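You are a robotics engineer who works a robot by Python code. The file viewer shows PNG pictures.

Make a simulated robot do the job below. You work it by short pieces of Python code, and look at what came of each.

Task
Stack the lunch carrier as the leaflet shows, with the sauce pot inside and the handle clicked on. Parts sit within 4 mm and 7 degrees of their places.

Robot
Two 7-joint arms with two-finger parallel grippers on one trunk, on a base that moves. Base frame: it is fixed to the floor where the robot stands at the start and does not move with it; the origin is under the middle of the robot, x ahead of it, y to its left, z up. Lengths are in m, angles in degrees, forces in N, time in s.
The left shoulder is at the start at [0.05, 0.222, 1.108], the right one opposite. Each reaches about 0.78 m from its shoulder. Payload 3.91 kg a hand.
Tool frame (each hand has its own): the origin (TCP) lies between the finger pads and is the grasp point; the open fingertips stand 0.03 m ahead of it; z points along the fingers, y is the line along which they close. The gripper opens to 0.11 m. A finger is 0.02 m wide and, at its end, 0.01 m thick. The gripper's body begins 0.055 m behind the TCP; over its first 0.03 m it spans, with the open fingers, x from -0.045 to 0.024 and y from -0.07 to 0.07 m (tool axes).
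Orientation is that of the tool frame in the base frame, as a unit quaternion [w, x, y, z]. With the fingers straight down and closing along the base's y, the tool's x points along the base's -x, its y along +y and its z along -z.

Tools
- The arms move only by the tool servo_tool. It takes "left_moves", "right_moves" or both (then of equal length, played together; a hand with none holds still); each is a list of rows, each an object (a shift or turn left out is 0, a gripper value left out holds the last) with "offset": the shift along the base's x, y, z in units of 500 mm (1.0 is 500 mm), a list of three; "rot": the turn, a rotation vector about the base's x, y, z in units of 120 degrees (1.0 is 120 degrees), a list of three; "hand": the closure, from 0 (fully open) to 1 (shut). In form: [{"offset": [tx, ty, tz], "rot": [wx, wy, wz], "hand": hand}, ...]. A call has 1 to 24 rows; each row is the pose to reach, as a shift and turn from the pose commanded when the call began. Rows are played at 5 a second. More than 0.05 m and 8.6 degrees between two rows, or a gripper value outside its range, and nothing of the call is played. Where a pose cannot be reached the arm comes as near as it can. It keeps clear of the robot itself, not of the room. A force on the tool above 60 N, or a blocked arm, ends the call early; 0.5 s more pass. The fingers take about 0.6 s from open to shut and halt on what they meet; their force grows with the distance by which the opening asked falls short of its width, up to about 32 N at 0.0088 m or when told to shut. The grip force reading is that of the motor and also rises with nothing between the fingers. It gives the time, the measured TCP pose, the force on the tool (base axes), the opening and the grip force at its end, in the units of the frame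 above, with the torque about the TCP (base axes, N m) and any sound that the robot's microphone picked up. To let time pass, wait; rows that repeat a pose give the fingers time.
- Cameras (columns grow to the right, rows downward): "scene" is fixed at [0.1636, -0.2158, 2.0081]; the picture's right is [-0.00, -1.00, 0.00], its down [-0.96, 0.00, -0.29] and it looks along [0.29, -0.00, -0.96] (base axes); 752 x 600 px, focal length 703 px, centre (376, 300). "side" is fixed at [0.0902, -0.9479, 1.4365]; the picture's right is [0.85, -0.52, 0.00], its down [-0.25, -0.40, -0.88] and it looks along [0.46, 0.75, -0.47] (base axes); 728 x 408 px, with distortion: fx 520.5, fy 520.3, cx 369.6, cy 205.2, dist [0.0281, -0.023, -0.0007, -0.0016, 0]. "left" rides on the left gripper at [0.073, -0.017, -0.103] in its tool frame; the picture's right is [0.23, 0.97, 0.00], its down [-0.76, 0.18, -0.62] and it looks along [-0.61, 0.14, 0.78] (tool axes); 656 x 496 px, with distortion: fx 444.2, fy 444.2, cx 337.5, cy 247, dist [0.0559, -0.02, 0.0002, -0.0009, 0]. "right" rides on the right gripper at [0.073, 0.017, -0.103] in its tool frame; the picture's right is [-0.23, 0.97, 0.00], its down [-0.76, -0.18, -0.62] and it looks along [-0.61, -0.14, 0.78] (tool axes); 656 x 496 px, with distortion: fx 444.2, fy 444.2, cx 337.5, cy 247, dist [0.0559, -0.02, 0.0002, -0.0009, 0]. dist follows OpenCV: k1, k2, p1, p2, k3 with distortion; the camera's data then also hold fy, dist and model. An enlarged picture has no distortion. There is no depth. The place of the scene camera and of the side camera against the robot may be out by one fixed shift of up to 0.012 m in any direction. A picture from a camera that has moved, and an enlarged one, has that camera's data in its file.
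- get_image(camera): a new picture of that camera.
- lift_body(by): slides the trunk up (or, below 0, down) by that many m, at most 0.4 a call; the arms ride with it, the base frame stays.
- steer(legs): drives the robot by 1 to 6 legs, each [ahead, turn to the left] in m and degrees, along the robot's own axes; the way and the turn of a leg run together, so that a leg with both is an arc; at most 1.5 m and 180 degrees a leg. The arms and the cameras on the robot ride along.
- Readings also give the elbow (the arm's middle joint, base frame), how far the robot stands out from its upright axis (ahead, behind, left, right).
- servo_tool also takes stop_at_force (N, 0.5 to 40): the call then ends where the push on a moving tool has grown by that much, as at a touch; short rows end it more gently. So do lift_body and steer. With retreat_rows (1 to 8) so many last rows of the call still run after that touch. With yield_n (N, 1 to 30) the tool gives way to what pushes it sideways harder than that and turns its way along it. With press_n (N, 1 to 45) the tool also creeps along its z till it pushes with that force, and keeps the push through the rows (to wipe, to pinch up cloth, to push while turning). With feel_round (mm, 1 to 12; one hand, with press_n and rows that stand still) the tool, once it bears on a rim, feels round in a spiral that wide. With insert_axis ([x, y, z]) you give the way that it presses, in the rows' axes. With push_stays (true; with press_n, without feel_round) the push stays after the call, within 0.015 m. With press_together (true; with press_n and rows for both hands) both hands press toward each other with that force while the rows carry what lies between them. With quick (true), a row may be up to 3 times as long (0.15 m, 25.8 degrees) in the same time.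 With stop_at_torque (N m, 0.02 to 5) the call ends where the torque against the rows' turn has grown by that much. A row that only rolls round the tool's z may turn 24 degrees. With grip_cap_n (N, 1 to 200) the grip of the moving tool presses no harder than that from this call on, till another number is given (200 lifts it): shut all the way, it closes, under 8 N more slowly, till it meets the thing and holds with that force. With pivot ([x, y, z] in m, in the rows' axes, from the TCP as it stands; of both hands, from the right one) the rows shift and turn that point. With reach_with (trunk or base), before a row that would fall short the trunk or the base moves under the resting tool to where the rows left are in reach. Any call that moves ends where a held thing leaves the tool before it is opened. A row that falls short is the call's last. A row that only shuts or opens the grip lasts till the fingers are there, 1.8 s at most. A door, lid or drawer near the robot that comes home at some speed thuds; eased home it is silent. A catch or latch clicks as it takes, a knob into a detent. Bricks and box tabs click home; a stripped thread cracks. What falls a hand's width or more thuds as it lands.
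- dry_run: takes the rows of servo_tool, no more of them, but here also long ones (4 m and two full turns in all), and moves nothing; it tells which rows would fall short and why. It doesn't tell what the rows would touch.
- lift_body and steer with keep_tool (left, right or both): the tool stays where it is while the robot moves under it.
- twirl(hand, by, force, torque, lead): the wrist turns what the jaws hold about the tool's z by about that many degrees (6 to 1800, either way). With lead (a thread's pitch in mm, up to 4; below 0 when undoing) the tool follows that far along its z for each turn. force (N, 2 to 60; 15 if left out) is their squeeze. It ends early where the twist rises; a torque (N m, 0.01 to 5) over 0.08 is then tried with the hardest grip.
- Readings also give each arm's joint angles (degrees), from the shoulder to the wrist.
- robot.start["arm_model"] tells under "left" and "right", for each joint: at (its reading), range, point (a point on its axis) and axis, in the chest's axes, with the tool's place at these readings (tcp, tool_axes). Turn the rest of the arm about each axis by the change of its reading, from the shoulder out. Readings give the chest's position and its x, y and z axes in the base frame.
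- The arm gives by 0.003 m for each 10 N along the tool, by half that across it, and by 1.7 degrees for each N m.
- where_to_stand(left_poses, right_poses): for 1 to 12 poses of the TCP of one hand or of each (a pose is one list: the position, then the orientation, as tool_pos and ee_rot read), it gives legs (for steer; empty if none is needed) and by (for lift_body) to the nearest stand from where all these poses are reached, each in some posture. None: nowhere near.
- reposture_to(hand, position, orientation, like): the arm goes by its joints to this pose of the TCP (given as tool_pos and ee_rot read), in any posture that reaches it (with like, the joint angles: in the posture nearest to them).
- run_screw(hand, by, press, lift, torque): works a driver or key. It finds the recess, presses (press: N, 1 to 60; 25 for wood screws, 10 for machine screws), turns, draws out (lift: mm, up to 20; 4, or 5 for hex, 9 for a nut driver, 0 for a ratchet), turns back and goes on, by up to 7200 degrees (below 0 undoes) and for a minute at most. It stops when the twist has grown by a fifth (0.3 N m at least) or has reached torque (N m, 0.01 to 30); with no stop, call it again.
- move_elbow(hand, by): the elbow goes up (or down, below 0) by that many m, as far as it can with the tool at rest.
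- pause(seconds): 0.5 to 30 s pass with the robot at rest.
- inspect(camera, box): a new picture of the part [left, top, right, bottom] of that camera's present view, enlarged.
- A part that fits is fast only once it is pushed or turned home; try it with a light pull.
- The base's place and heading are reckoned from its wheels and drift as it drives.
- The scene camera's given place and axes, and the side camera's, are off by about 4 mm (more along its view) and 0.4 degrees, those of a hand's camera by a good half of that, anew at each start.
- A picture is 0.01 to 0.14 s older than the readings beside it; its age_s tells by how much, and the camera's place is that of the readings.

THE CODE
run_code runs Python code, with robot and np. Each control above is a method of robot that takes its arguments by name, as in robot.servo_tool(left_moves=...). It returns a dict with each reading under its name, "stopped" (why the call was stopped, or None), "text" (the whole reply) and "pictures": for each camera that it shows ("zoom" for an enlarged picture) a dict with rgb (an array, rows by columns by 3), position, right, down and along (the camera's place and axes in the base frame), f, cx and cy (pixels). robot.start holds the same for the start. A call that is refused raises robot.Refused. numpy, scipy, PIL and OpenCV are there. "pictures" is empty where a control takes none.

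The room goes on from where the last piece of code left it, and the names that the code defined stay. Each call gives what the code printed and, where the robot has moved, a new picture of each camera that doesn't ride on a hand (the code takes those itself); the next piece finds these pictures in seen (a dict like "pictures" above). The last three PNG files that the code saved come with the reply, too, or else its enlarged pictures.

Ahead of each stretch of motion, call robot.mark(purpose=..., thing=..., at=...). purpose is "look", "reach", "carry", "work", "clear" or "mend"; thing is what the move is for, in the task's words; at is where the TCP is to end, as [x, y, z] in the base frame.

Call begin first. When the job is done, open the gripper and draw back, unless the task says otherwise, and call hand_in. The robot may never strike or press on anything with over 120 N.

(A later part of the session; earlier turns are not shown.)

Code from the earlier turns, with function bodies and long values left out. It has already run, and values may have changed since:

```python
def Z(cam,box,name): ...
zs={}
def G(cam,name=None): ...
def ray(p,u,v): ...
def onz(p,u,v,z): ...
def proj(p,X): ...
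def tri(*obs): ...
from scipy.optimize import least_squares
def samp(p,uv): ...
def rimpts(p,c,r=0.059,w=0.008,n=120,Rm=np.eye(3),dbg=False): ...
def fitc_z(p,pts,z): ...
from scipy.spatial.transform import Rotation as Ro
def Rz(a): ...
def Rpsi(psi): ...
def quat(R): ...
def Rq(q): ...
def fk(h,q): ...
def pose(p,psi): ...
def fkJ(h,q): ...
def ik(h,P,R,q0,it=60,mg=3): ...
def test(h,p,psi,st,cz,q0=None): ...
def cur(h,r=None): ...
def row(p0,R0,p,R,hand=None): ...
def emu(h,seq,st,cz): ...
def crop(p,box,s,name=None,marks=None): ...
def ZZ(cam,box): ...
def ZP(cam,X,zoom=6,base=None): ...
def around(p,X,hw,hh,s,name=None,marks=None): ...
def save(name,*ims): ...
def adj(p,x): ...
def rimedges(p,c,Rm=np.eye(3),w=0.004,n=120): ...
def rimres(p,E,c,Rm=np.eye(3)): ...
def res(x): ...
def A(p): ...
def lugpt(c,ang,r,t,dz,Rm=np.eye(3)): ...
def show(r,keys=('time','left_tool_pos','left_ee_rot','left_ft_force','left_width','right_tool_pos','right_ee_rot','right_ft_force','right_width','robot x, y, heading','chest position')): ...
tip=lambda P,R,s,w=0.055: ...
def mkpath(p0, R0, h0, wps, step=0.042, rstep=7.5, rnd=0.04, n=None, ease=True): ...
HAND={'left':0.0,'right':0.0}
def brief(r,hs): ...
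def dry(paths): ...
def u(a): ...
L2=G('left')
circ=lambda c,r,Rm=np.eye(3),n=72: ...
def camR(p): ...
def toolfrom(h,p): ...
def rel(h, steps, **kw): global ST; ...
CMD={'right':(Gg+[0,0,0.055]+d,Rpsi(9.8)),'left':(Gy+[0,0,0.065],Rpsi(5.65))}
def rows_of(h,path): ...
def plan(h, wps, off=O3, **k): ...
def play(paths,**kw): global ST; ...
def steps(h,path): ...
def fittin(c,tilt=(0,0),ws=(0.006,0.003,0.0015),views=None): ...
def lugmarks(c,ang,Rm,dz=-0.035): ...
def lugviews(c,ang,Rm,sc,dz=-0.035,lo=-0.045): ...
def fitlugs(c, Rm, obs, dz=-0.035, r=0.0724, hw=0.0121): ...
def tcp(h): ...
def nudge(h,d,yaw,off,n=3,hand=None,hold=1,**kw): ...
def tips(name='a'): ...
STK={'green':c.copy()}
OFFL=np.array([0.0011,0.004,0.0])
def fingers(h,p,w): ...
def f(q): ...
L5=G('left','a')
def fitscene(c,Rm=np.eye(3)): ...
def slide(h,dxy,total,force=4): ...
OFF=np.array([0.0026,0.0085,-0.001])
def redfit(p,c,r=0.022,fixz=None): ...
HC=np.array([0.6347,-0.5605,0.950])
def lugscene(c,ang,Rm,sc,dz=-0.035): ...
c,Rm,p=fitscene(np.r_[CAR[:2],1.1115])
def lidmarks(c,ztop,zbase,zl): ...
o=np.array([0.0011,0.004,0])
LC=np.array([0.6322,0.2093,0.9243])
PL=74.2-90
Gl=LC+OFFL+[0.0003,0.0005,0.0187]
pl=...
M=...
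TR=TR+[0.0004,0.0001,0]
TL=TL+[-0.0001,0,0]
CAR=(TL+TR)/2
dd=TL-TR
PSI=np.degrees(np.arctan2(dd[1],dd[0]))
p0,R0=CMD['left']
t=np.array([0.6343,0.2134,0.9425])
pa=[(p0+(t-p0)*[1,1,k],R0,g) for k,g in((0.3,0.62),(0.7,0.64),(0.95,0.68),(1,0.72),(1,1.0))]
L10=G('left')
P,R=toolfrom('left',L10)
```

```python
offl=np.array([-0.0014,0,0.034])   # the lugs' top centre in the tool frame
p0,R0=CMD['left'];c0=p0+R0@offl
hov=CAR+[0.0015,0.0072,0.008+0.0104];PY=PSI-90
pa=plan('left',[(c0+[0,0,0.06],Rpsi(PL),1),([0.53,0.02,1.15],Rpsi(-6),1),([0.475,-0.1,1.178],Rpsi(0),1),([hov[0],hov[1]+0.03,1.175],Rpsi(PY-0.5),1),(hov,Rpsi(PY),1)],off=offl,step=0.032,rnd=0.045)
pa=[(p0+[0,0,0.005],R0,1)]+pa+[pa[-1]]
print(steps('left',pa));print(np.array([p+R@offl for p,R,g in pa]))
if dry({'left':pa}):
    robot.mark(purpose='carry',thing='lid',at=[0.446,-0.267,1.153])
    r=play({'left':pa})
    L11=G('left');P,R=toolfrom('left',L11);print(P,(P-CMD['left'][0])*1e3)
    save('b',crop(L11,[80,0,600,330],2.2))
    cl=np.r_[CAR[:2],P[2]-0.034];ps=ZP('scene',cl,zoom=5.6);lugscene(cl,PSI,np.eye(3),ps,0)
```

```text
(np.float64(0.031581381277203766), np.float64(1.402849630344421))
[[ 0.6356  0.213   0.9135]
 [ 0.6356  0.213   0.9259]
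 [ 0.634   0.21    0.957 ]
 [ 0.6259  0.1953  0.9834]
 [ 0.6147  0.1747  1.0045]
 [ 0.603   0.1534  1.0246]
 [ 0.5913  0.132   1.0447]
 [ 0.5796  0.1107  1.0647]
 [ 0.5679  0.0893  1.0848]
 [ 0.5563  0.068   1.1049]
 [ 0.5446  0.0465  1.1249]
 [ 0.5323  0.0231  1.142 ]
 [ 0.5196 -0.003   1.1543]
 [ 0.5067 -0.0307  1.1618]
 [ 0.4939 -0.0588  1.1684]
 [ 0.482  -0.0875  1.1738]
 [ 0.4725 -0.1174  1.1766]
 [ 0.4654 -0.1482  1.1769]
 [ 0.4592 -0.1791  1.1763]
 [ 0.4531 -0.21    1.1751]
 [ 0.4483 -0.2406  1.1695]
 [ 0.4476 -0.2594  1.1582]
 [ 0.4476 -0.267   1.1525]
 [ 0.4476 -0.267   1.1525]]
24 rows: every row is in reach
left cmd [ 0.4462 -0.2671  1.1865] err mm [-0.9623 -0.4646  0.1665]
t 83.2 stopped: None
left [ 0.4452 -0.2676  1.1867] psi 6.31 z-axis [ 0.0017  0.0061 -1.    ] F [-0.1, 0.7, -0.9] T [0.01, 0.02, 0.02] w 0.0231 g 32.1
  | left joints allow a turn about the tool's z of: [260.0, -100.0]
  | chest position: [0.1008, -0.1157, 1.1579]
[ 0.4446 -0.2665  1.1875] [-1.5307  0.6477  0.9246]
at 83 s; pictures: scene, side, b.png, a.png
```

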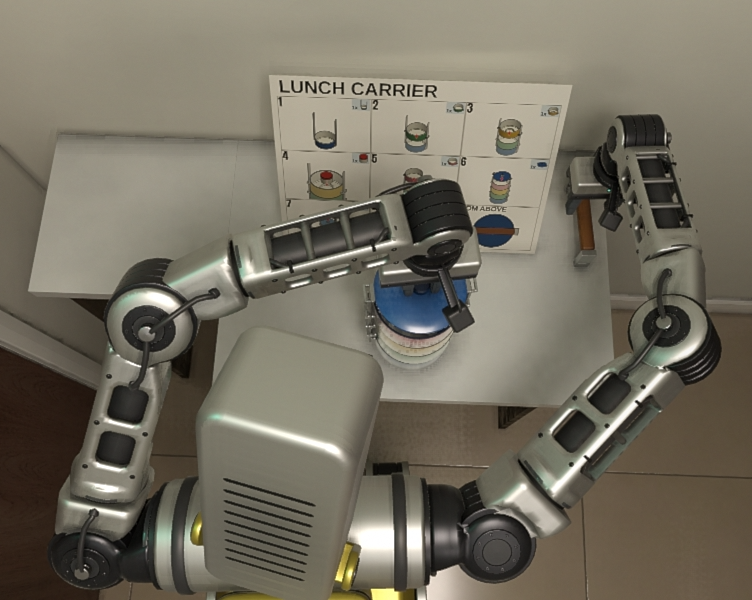

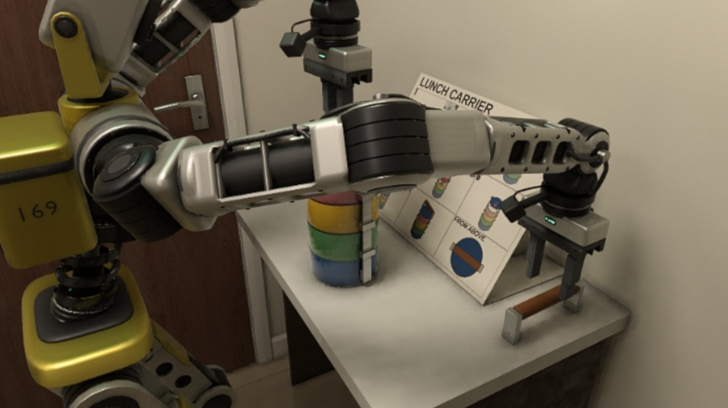

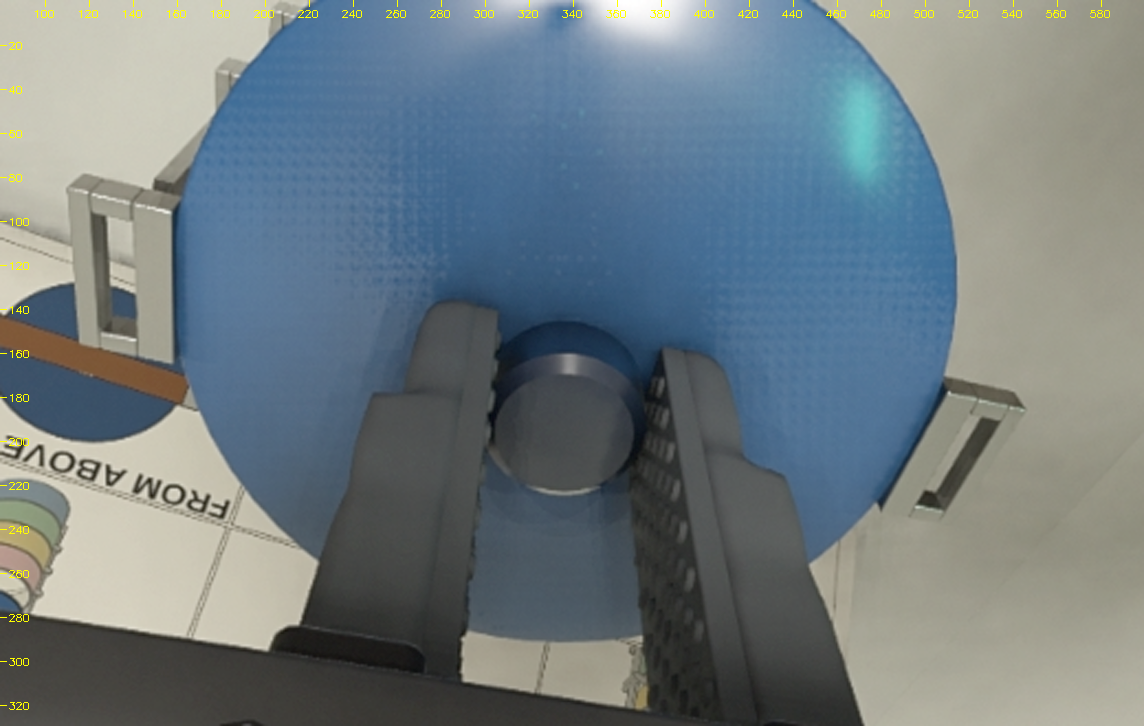

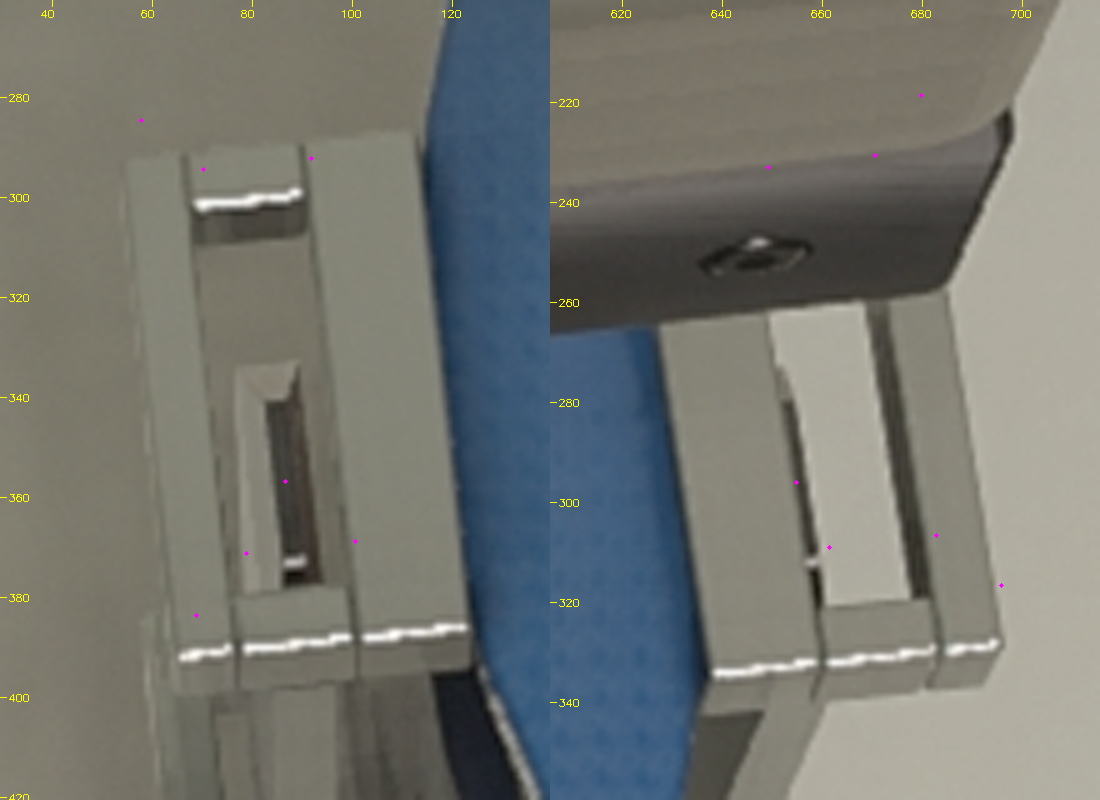

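```python
p0,R0=CMD['left'];R1_=Rz(0.4)@R0;d=np.array([0.0017,-0.0003,0])
pa=[(p0+d+[0,0,-z],R1_,1) for z in(0.004,0.009,0.016,0.024,0.029,0.032,0.035,0.038,0.041)]
z0=tcp('left')[0][2]
r=play({'left':pa},stop_at_force=4)
if r['stopped']: CMD['left']=(np.r_[pa[-1][0][:2],cur('left')[0][2]],R1_)
L12=G('left');P,R=toolfrom('left',L12);print(P,z0-P[2])
save('b',crop(L12,[80,0,600,330],2.2))
cl=np.r_[CAR[:2],P[2]-0.034];ps=ZP('scene',cl,zoom=5.6);lugscene(cl,PSI,np.eye(3),ps,0)
save('c',crop(ps,[0,150,752,600],1.5))
```

```text
left cmd [ 0.4479 -0.2674  1.1455] err mm [-0.7623  0.0354  5.8665]
t 85.7 stopped: stopped in row 9 (left hand): the force on the tool changed by as much as was asked; the commanded pose now lies on the row's line, as far along as the tool got
left [ 0.4471 -0.2674  1.1514] psi 6.65 z-axis [ 0.004   0.0002 -1.    ] F [0.1, 0.2, 0.1] T [-0.04, -0.01, 0.01] w 0.0231 g 32.4
  | left joints allow a turn about the tool's z of: [260.0, -100.0]
  | chest position: [0.1006, -0.1156, 1.1579]
  | stopped in row 9 (left hand): the force on the tool changed by as much as was asked; the commanded pose now lies on the row's line, as far along as the tool got
[ 0.4463 -0.2672  1.151 ] 0.036490803583307585
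at 86 s; pictures: scene, side, b.png, a.png, c.png
```

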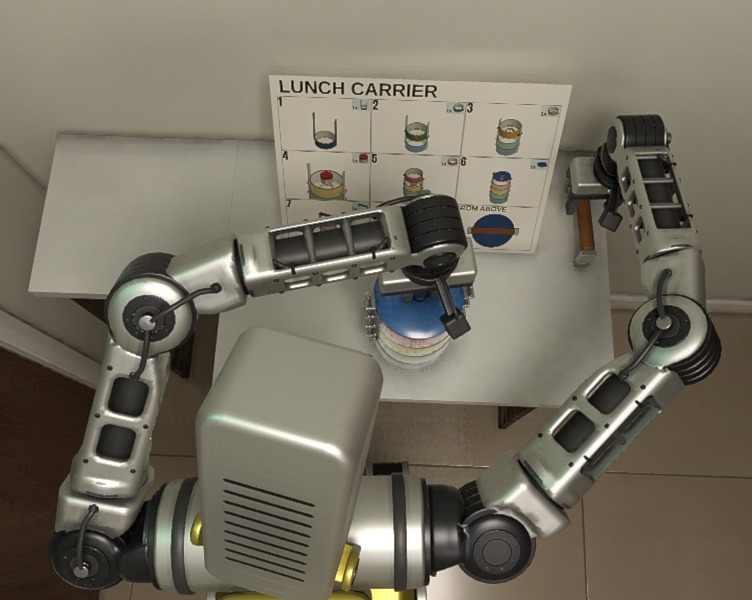

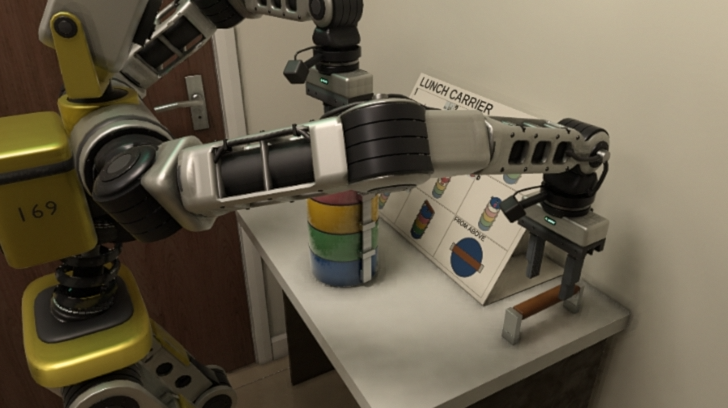

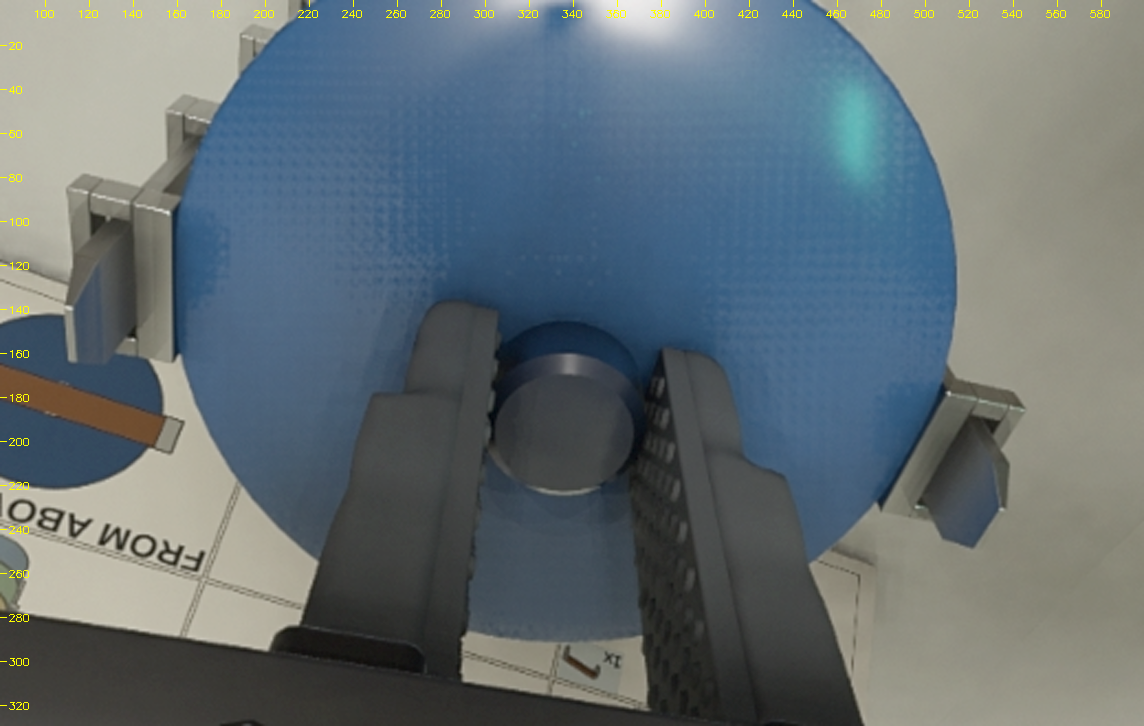

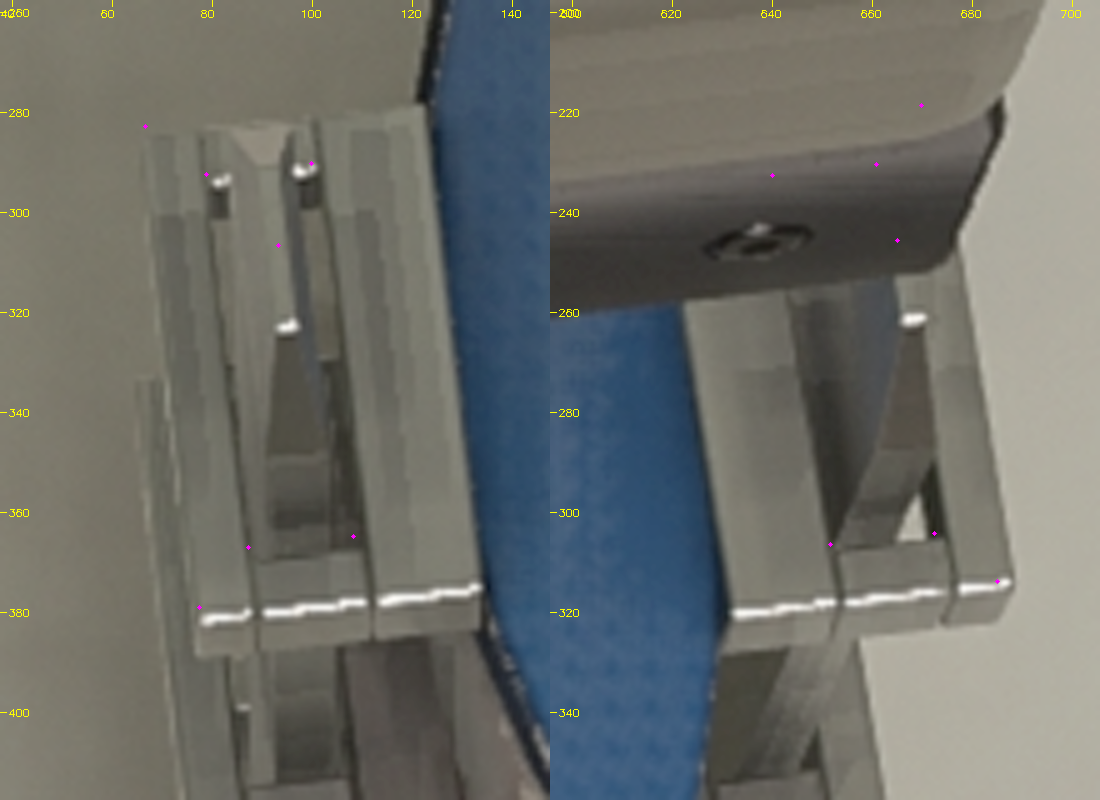

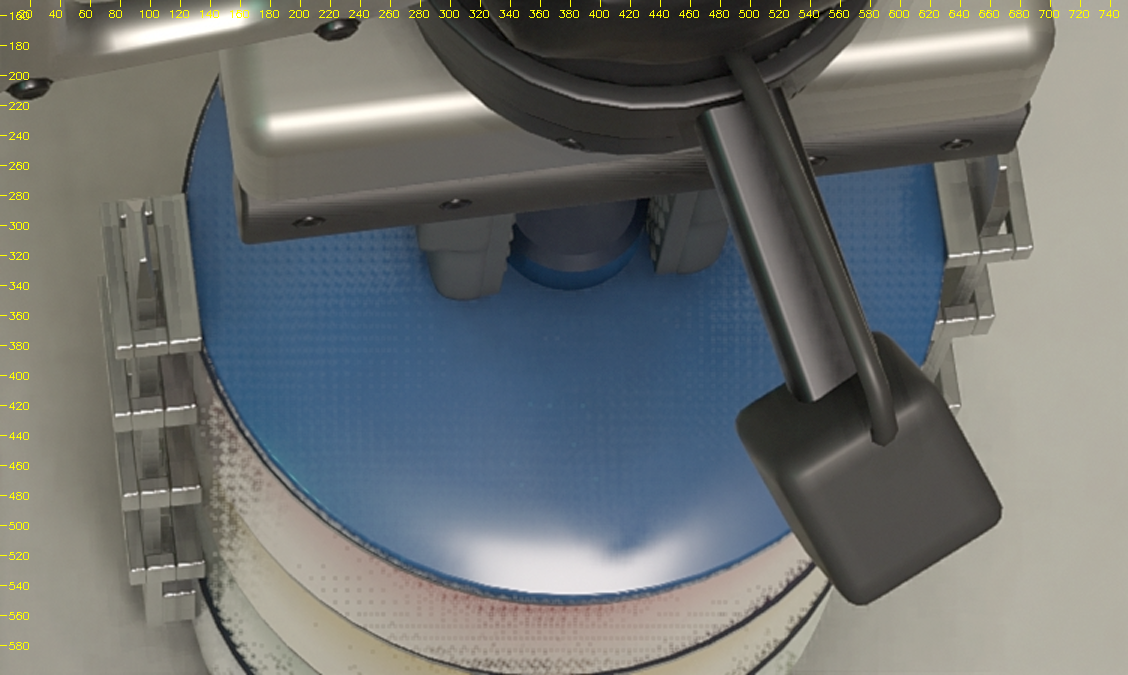

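```python
def hmarks(c,ang,Rm=np.eye(3),dz=0):
    return np.array([lugpt(c,a,r,t,dz,Rm) for a in(ang,ang+180) for r in(0.0721,0.0626) for t in(-0.0113,0.0113)])
R12=G('right');P,R=toolfrom('right',R12);print(P,CMD['right'][0])
save('a',crop(R12,[150,0,550,330],2.6,marks=proj(R12,hmarks(HC,0.36)+OFF)))
sh=A(ZP('side',HC+[0,0,0.0],zoom=4.5));pts=np.array(tip(P,R,1,0.0262)+tip(P,R,-1,0.0262))-OFF
save('b',crop(sh,[100,0,628,408],2,marks=proj(sh,np.r_[hmarks(HC,0.36),pts])))
```

```text
[ 0.6357 -0.5506  1.0005] [ 0.6373 -0.552   1.001 ]
at 86 s; pictures: a.png, b.png
```

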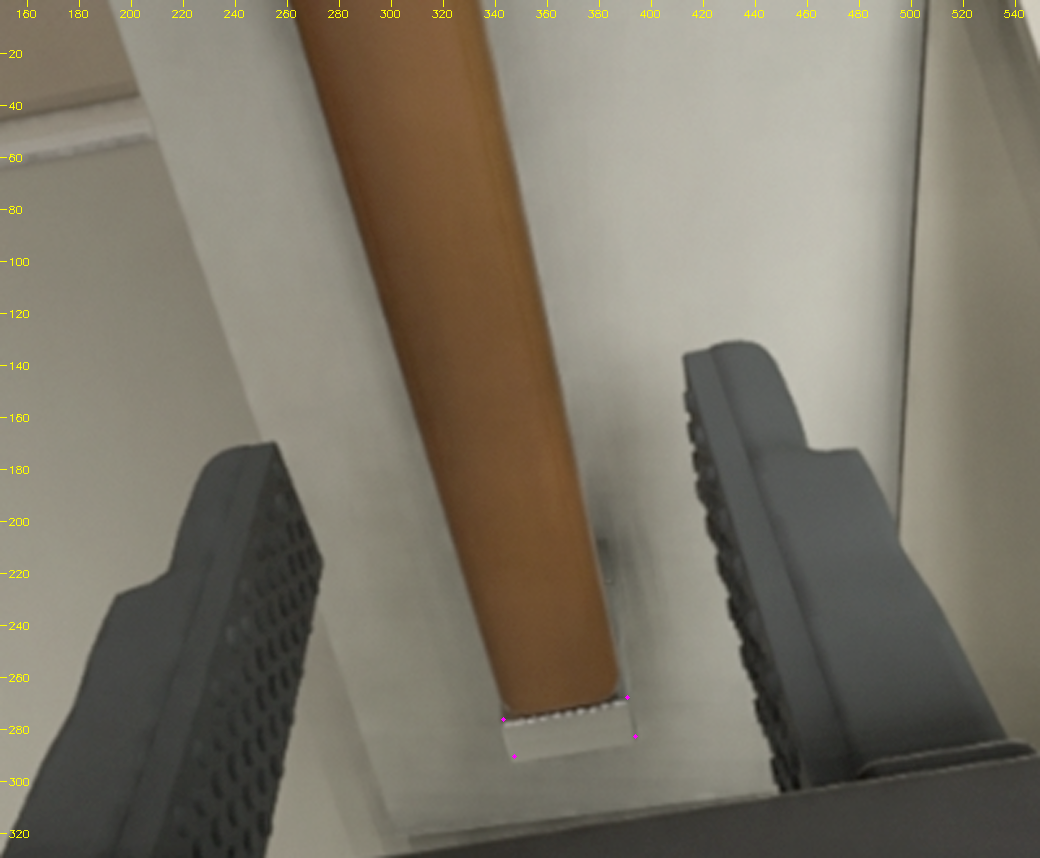

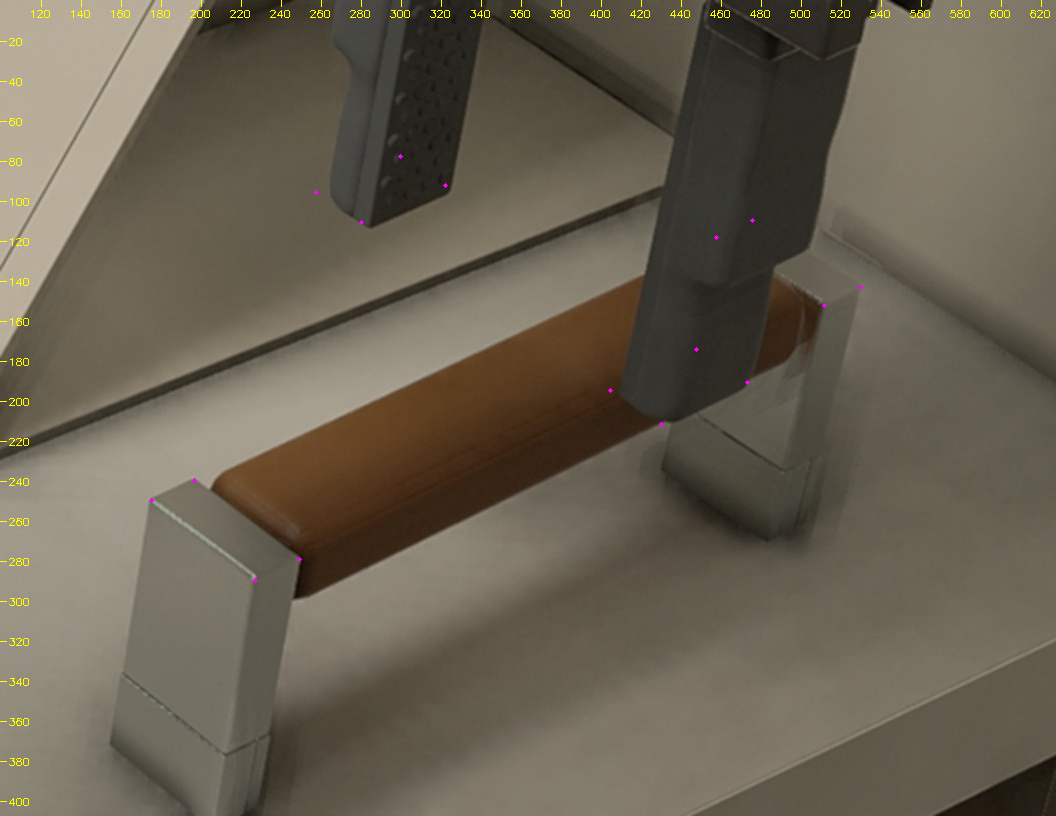

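```python
p0,R0=CMD['left'];HAND['left']=0.6
pl=[(p0,R0,0.7),(p0+[0,0,0.003],R0,0.6)]+plan('left',[(p0+[0,0,0.06],R0,0.55),([0.44,-0.1,1.22],Rpsi(0),0.2),([0.42,0.06,1.18],Rpsi(-10),0.0)],rnd=0.04)
r0,RR=CMD['right'];t=np.array([0.637,-0.552,0.950])
pr=[(r0+(t-r0)*k,RR,g) for k,g in((0.1,.55),(0.3,.55),(0.55,.56),(0.78,.58),(0.93,.62),(1,.68),(1,.76),(1,1))]
pr=[(r0,RR,0.55)]*(len(pl)-len(pr)-3)+pr
if dry({'right':pr,'left':pl}):
    robot.mark(purpose='reach',thing='handle',at=list(t))
    r=play({'right':pr,'left':pl})
    R13=G('right');P,R=toolfrom('right',R13);print(P,R.T@(HC+OFF-P))
    sh=A(ZP('side',HC+[0,0,-0.01],zoom=4.5));save('a',crop(sh,[100,0,628,408],2,marks=proj(sh,hmarks(HC,0.36))))
    ps=ZP('scene',CAR-[0,0,0.02]);save('b',crop(ps,[0,0,752,600],1.4,marks=proj(ps,np.array([TL,TR]))))
    sc,a,b=tips('c')
```

```text
13 rows: every row is in reach
right cmd [ 0.637 -0.552  0.95 ] err mm [-3.1  1.   0. ]
left cmd [0.42 0.06 1.18] err mm [-3.6 -0.4 -1.5]
t 89.1 stopped: None
right [ 0.6339 -0.551   0.95  ] psi 0.23 z-axis [ 0.  0. -1.] F [-0.4, 0.2, 1.0] T [0.03, 0.11, -0.02] w 0.0213 g 32.1
left [0.4164 0.0596 1.1785] psi -9.76 z-axis [ 0.004  -0.0003 -1.    ] F [0.0, -1.0, 0.5] T [-0.01, 0.0, 0.03] w 0.109 g 0.0
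  | left joints allow a turn about the tool's z of: [240.0, -130.0]
  | right joints allow a turn about the tool's z of: [180.0, -170.0]
  | chest position: [0.1006, -0.1156, 1.1575]
[ 0.6343 -0.5511  0.9499] [-0.003  -0.0009  0.0009]
at 89 s; pictures: scene, side, a.png, b.png, c.png
```

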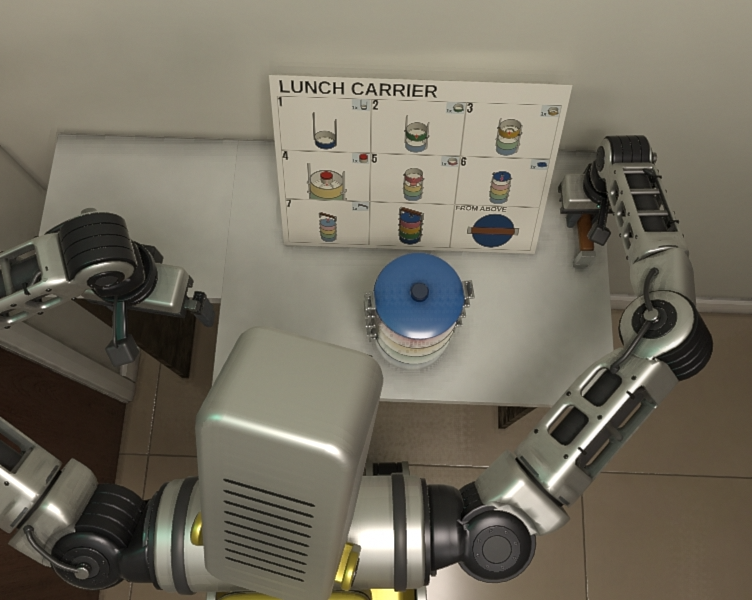

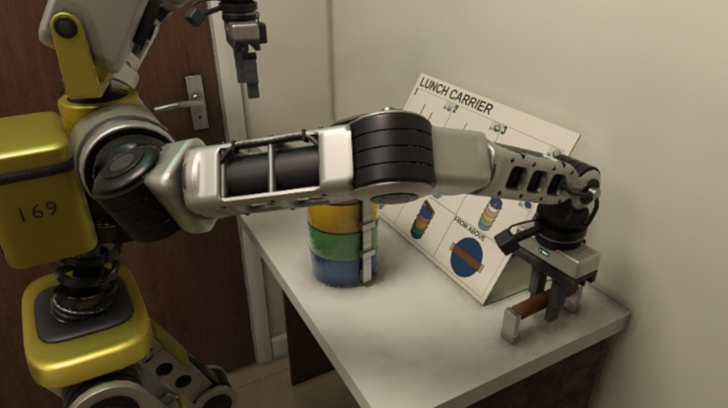

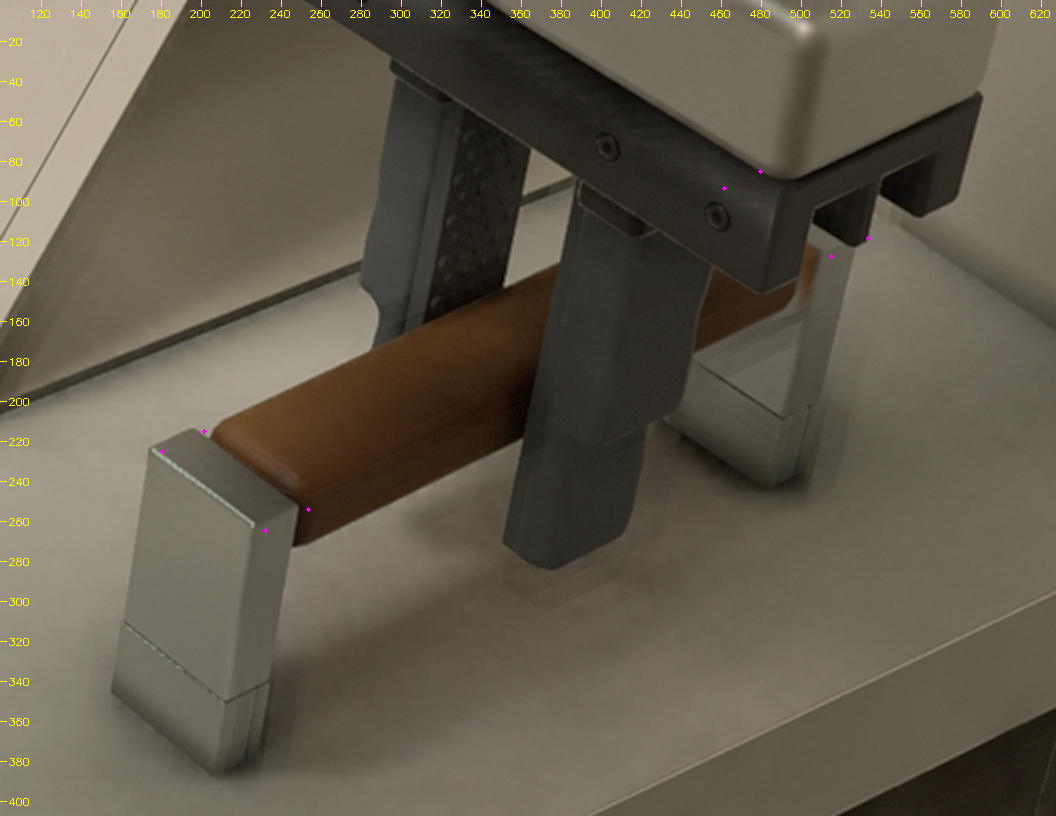

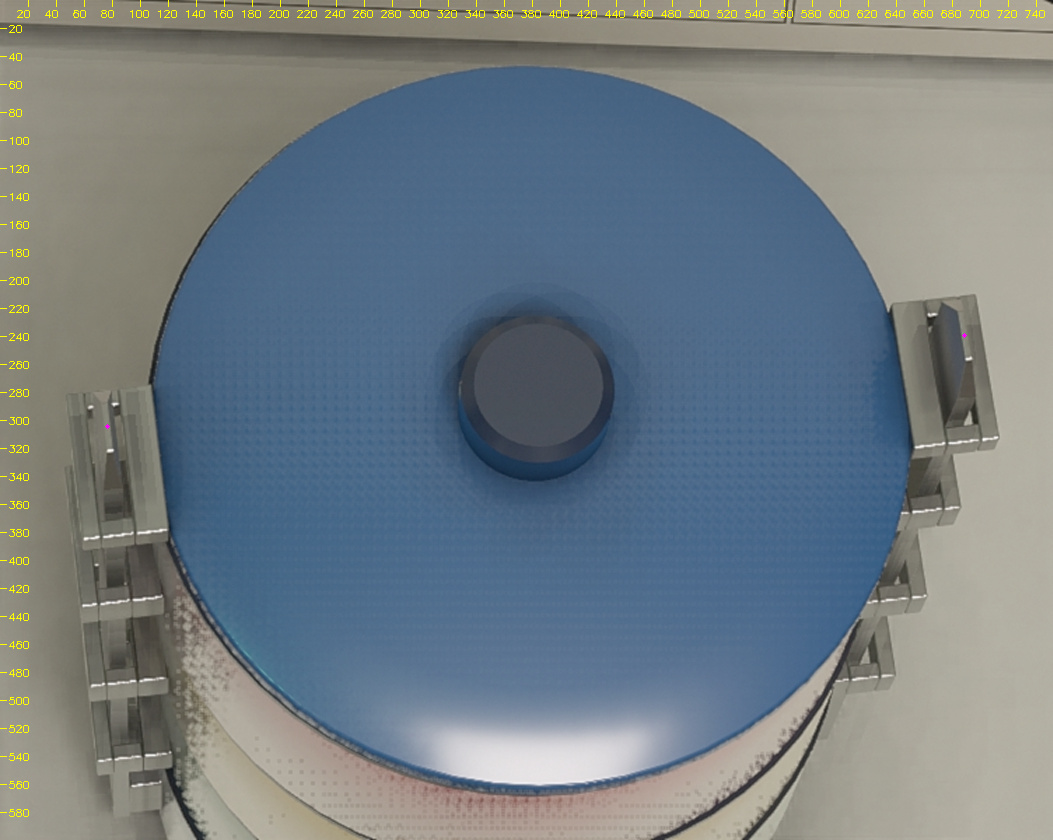

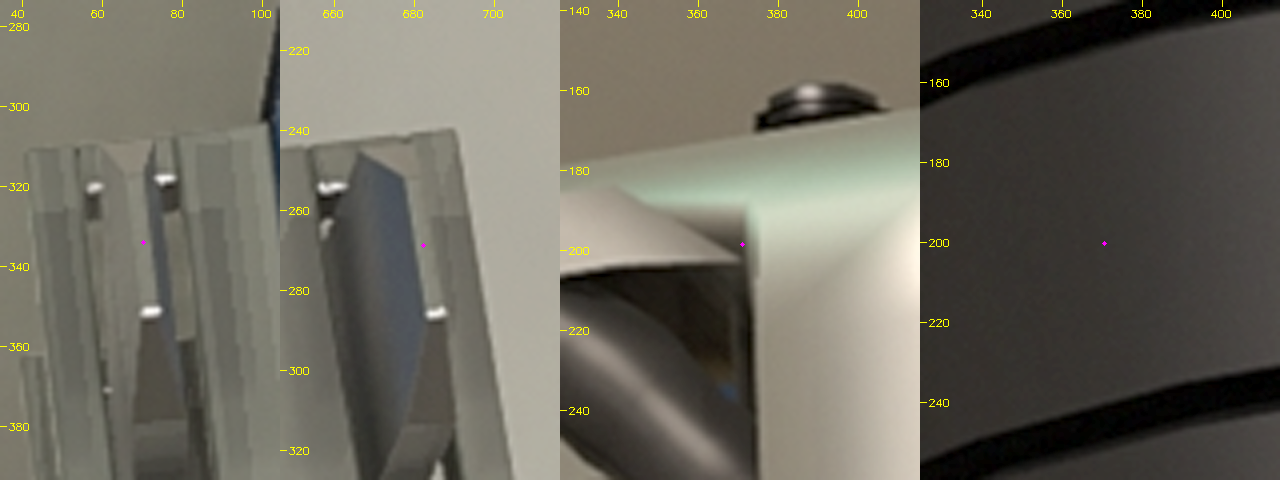

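```python
offh=np.array([-0.002,0,0.001])  # the handle's top centre in the tool frame
p0,R0=CMD['right'];c0=p0+R0@offh
hov=CAR+[0.0026,0.0078,-0.001+0.051+0.010]
pa=plan('right',[(c0+[-0.005,0,0.10],Rpsi(0.36),1),([0.56,-0.505,1.205],Rpsi(32),1),([0.465,-0.31,1.218],Rpsi(88),1),(hov+[0,0,0.012],Rpsi(PSI),1),(hov,Rpsi(PSI),1)],off=offh,step=0.033,rstep=7,rnd=0.04)
pa=[(p0+[0,0,0.005],R0,1)]+pa+[pa[-1]]
print(steps('right',pa));print(np.array([np.r_[p+R@offh,np.degrees(np.arctan2(-R[0,1],R[1,1]))] for p,R,g in pa]))
def hviews(c,ang=None,Rm=np.eye(3)):
    ang=ang or PSI
    sc=ZP('scene',c-[0,0,0.025],zoom=5.2);M=np.r_[hmarks(c,ang,Rm),hmarks(c,ang,Rm,-0.051),[TL,TR]]
    a=lugpt(c,ang,0.0673,0,-0.03);b=lugpt(c,ang+180,0.0673,0,-0.03)
    save('a',around(sc,a,60,100,4.5,marks=proj(sc,M)),around(sc,b,60,100,4.5,marks=proj(sc,M)))
    s1=A(ZP('side',a));s2=A(ZP('side',b))
    save('b',around(s1,a,85,170,3,marks=proj(s1,M)),around(s2,b,85,170,3,marks=proj(s2,M)))
    return sc,s1,s2
if dry({'right':pa}):
    robot.mark(purpose='carry',thing='handle',at=[0.449,-0.268,1.18])
    r=play({'right':pa})
    P,R=tcp('right');print(P,(P-CMD['right'][0])*1e3)
    hc=np.r_[CAR[:2],P[2]];sc,s1,s2=hviews(hc)
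```

```text
(np.float64(0.031813518692721164), np.float64(6.748322146940868))
[[ 0.639  -0.552   0.954   0.36  ]
 [ 0.6381 -0.552   0.9665  0.36  ]
 [ 0.6365 -0.552   0.9982  0.36  ]
 [ 0.6339 -0.5512  1.0299  0.8635]
 [ 0.6267 -0.5472  1.0606  3.5864]
 [ 0.6149 -0.5399  1.0892  8.5108]
 [ 0.6018 -0.5315  1.1169 14.136 ]
 [ 0.5886 -0.5232  1.1447 19.7613]
 [ 0.5754 -0.5147  1.1723 25.4072]
 [ 0.5614 -0.5009  1.1949 31.9557]
 [ 0.5488 -0.4812  1.2055 38.704 ]
 [ 0.5372 -0.4582  1.2081 45.4523]
 [ 0.5257 -0.4347  1.2097 52.2007]
 [ 0.5143 -0.4112  1.2113 58.949 ]
 [ 0.5028 -0.3877  1.2128 65.6973]
 [ 0.4914 -0.3642  1.2144 72.4456]
 [ 0.4799 -0.3406  1.2159 79.1939]
 [ 0.4682 -0.3155  1.216  85.9423]
 [ 0.4564 -0.2869  1.2117 92.2907]
 [ 0.4492 -0.2679  1.2032 95.8418]
 [ 0.4487 -0.2664  1.1941 96.1149]
 [ 0.4487 -0.2664  1.1941 96.1149]]
22 rows: every row is in reach
right cmd [ 0.4489 -0.2684  1.1951] err mm [-3.3673  0.2749  0.6665]
t 93.6 stopped: None
right [ 0.4455 -0.2681  1.1958] psi 96.00 z-axis [ 0.0013  0.0015 -1.    ] F [-0.9, -0.2, -1.1] T [-0.04, -0.01, -0.01] w 0.0213 g 31.7
  | right joints allow a turn about the tool's z of: [210.0, -150.0]
  | chest position: [0.1006, -0.1156, 1.1582]
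[ 0.4474 -0.2666  1.1947] [-1.4831  1.7679 -0.4668]
at 94 s; pictures: scene, side, a.png, b.png
```

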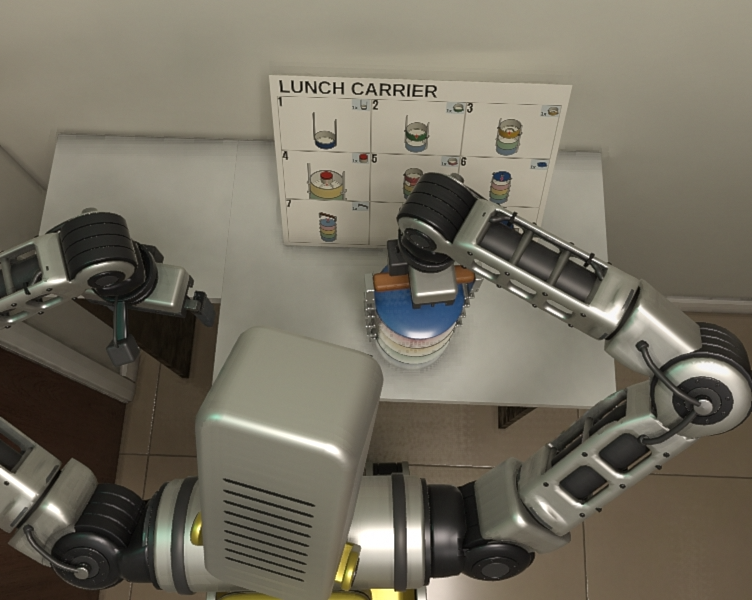

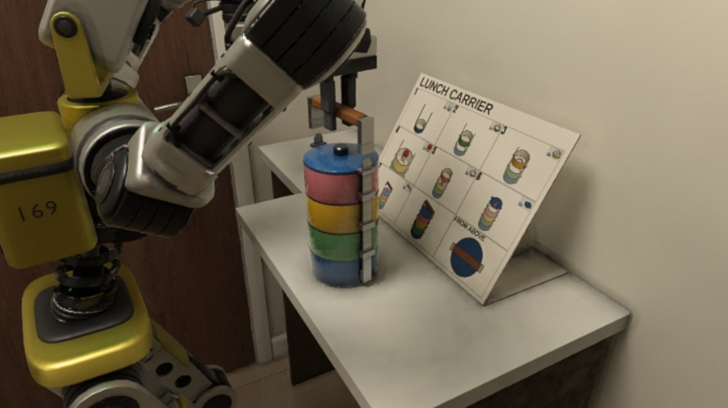

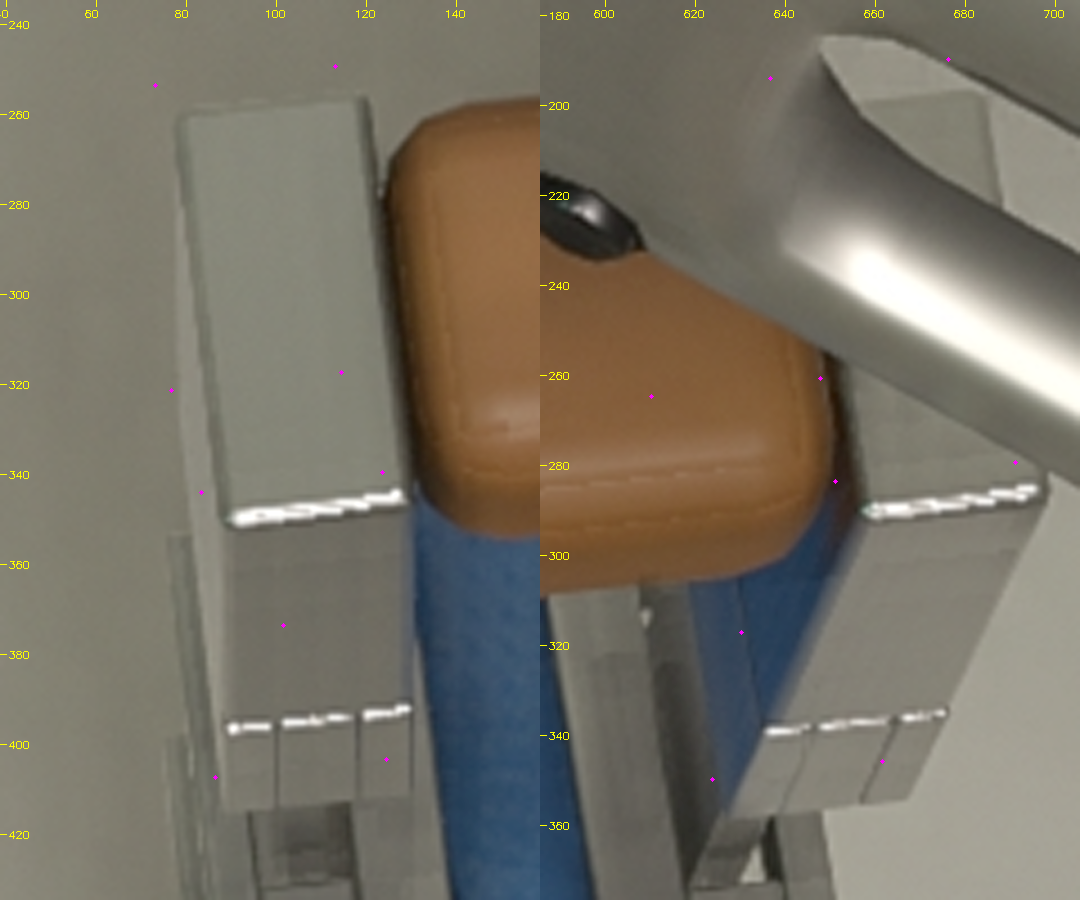

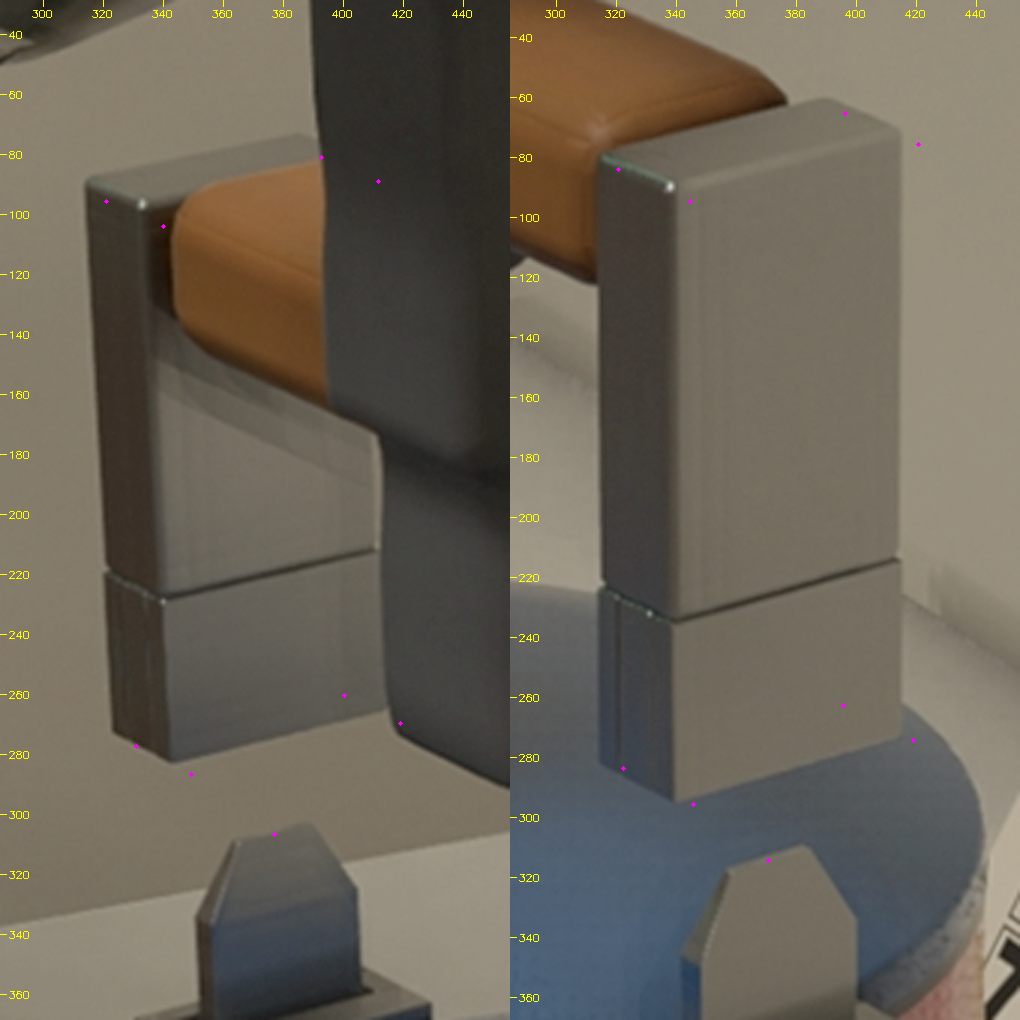

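```python
def hfit(obs):
    # obs: picture, post (0 left,1 right), outer(1)/inner(-1), near(1)/far(-1), bottom(1)/top(0), uv
    def f(q):
        Rm=Ro.from_rotvec([q[4],q[5],0]).as_matrix()
        return np.concatenate([proj(p,lugpt(q[:3],q[3]+180*l,0.06727+o*q[6],(n if l==0 else -n)*q[7],0.051*(1-b),Rm))[0]-uv for p,l,o,n,b,uv in obs])
    s=least_squares(f,np.r_[CAR,PSI,0,0,0.005,0.0116],x_scale=[1e-3]*3+[1,.01,.01,1e-3,1e-3]);q=s.x
    print('bottom centre',q[:3],'yaw',q[3],'tilt',np.degrees(q[4:6]),q[6:],'res',np.round(s.fun,1));print('to go',(CAR-q[:3])*1e3,PSI-q[3]);return q
q=hfit([(sc,0,1,1,1,(89,414.5)),(sc,0,-1,1,1,(130.5,411.5)),(sc,1,-1,1,1,(627,357.5)),(sc,1,1,1,1,(667,354)),
 (sc,0,1,1,0,(88.5,351)),(sc,0,-1,1,0,(130.5,346)),(sc,1,-1,1,0,(657,291.5)),(sc,1,1,1,0,(699,286.5)),(sc,0,1,-1,0,(77.7,260)),(sc,0,-1,-1,0,(120,255.5)),
 (s1,0,1,1,1,(323,272.5)),(s1,0,-1,1,1,(342.5,282.7)),(s2,1,-1,1,1,(314.5,282)),(s2,1,1,1,1,(340,294.8)),(s2,1,1,-1,1,(416,272)),
 (s1,0,1,1,0,(313.5,87.5)),(s2,1,-1,1,0,(313.7,79)),(s2,1,1,-1,0,(415.5,71))])
```

```text
bottom centre [ 0.4436 -0.2752  1.1456] yaw 96.19351319480349 tilt [0.3233 0.059 ] [0.005  0.0115] res [ 0.6  0.3 -0.3 -1.   0.7 -0.1  0.8 -0.9 -0.6  0.4  0.4  0.9 -0.4 -0.4
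  0.1  0.1 -0.3 -0.5 -0.  -0.5 -0.2 -0.8  0.  -0.7  0.2 -1.4 -0.5 -1.2
 -1.8 -0.3 -0.2  1.9 -0.1  1.4  0.8  1.6]
to go [  2.4232   1.0386 -11.4479] -0.07864930571125228
at 94 s; pictures: none, as the robot has not moved
```

```python
r=nudge('right',[0.002,0.0013,-0.009],-0.08,offh)
P,R=tcp('right');print(P,(P-CMD['right'][0])*1e3)
def hmarks(c,ang,Rm=np.eye(3),dz=0):
    return np.array([lugpt(c,a,r,t,dz,Rm) for a in(ang,ang+180) for r in(0.0723,0.0623) for t in(-0.0115,0.0115)])
hc=np.r_[CAR[:2],P[2]+0.0019];sc,s1,s2=hviews(hc)
```

```text
right cmd [ 0.4509 -0.2671  1.1861] err mm [-3.1646  0.0752 -0.4335]
t 94.5 stopped: None
right [ 0.4477 -0.267   1.1857] psi 96.00 z-axis [-0.0015  0.0013 -1.    ] F [-0.5, 0.0, -0.5] T [0.0, -0.02, 0.0] w 0.0213 g 32.4
  | right joints allow a turn about the tool's z of: [210.0, -150.0]
  | chest position: [0.1007, -0.1156, 1.1582]
[ 0.4505 -0.2642  1.1872] [-0.3638  2.8824  1.0815]
at 95 s; pictures: scene, side, a.png, b.png
```

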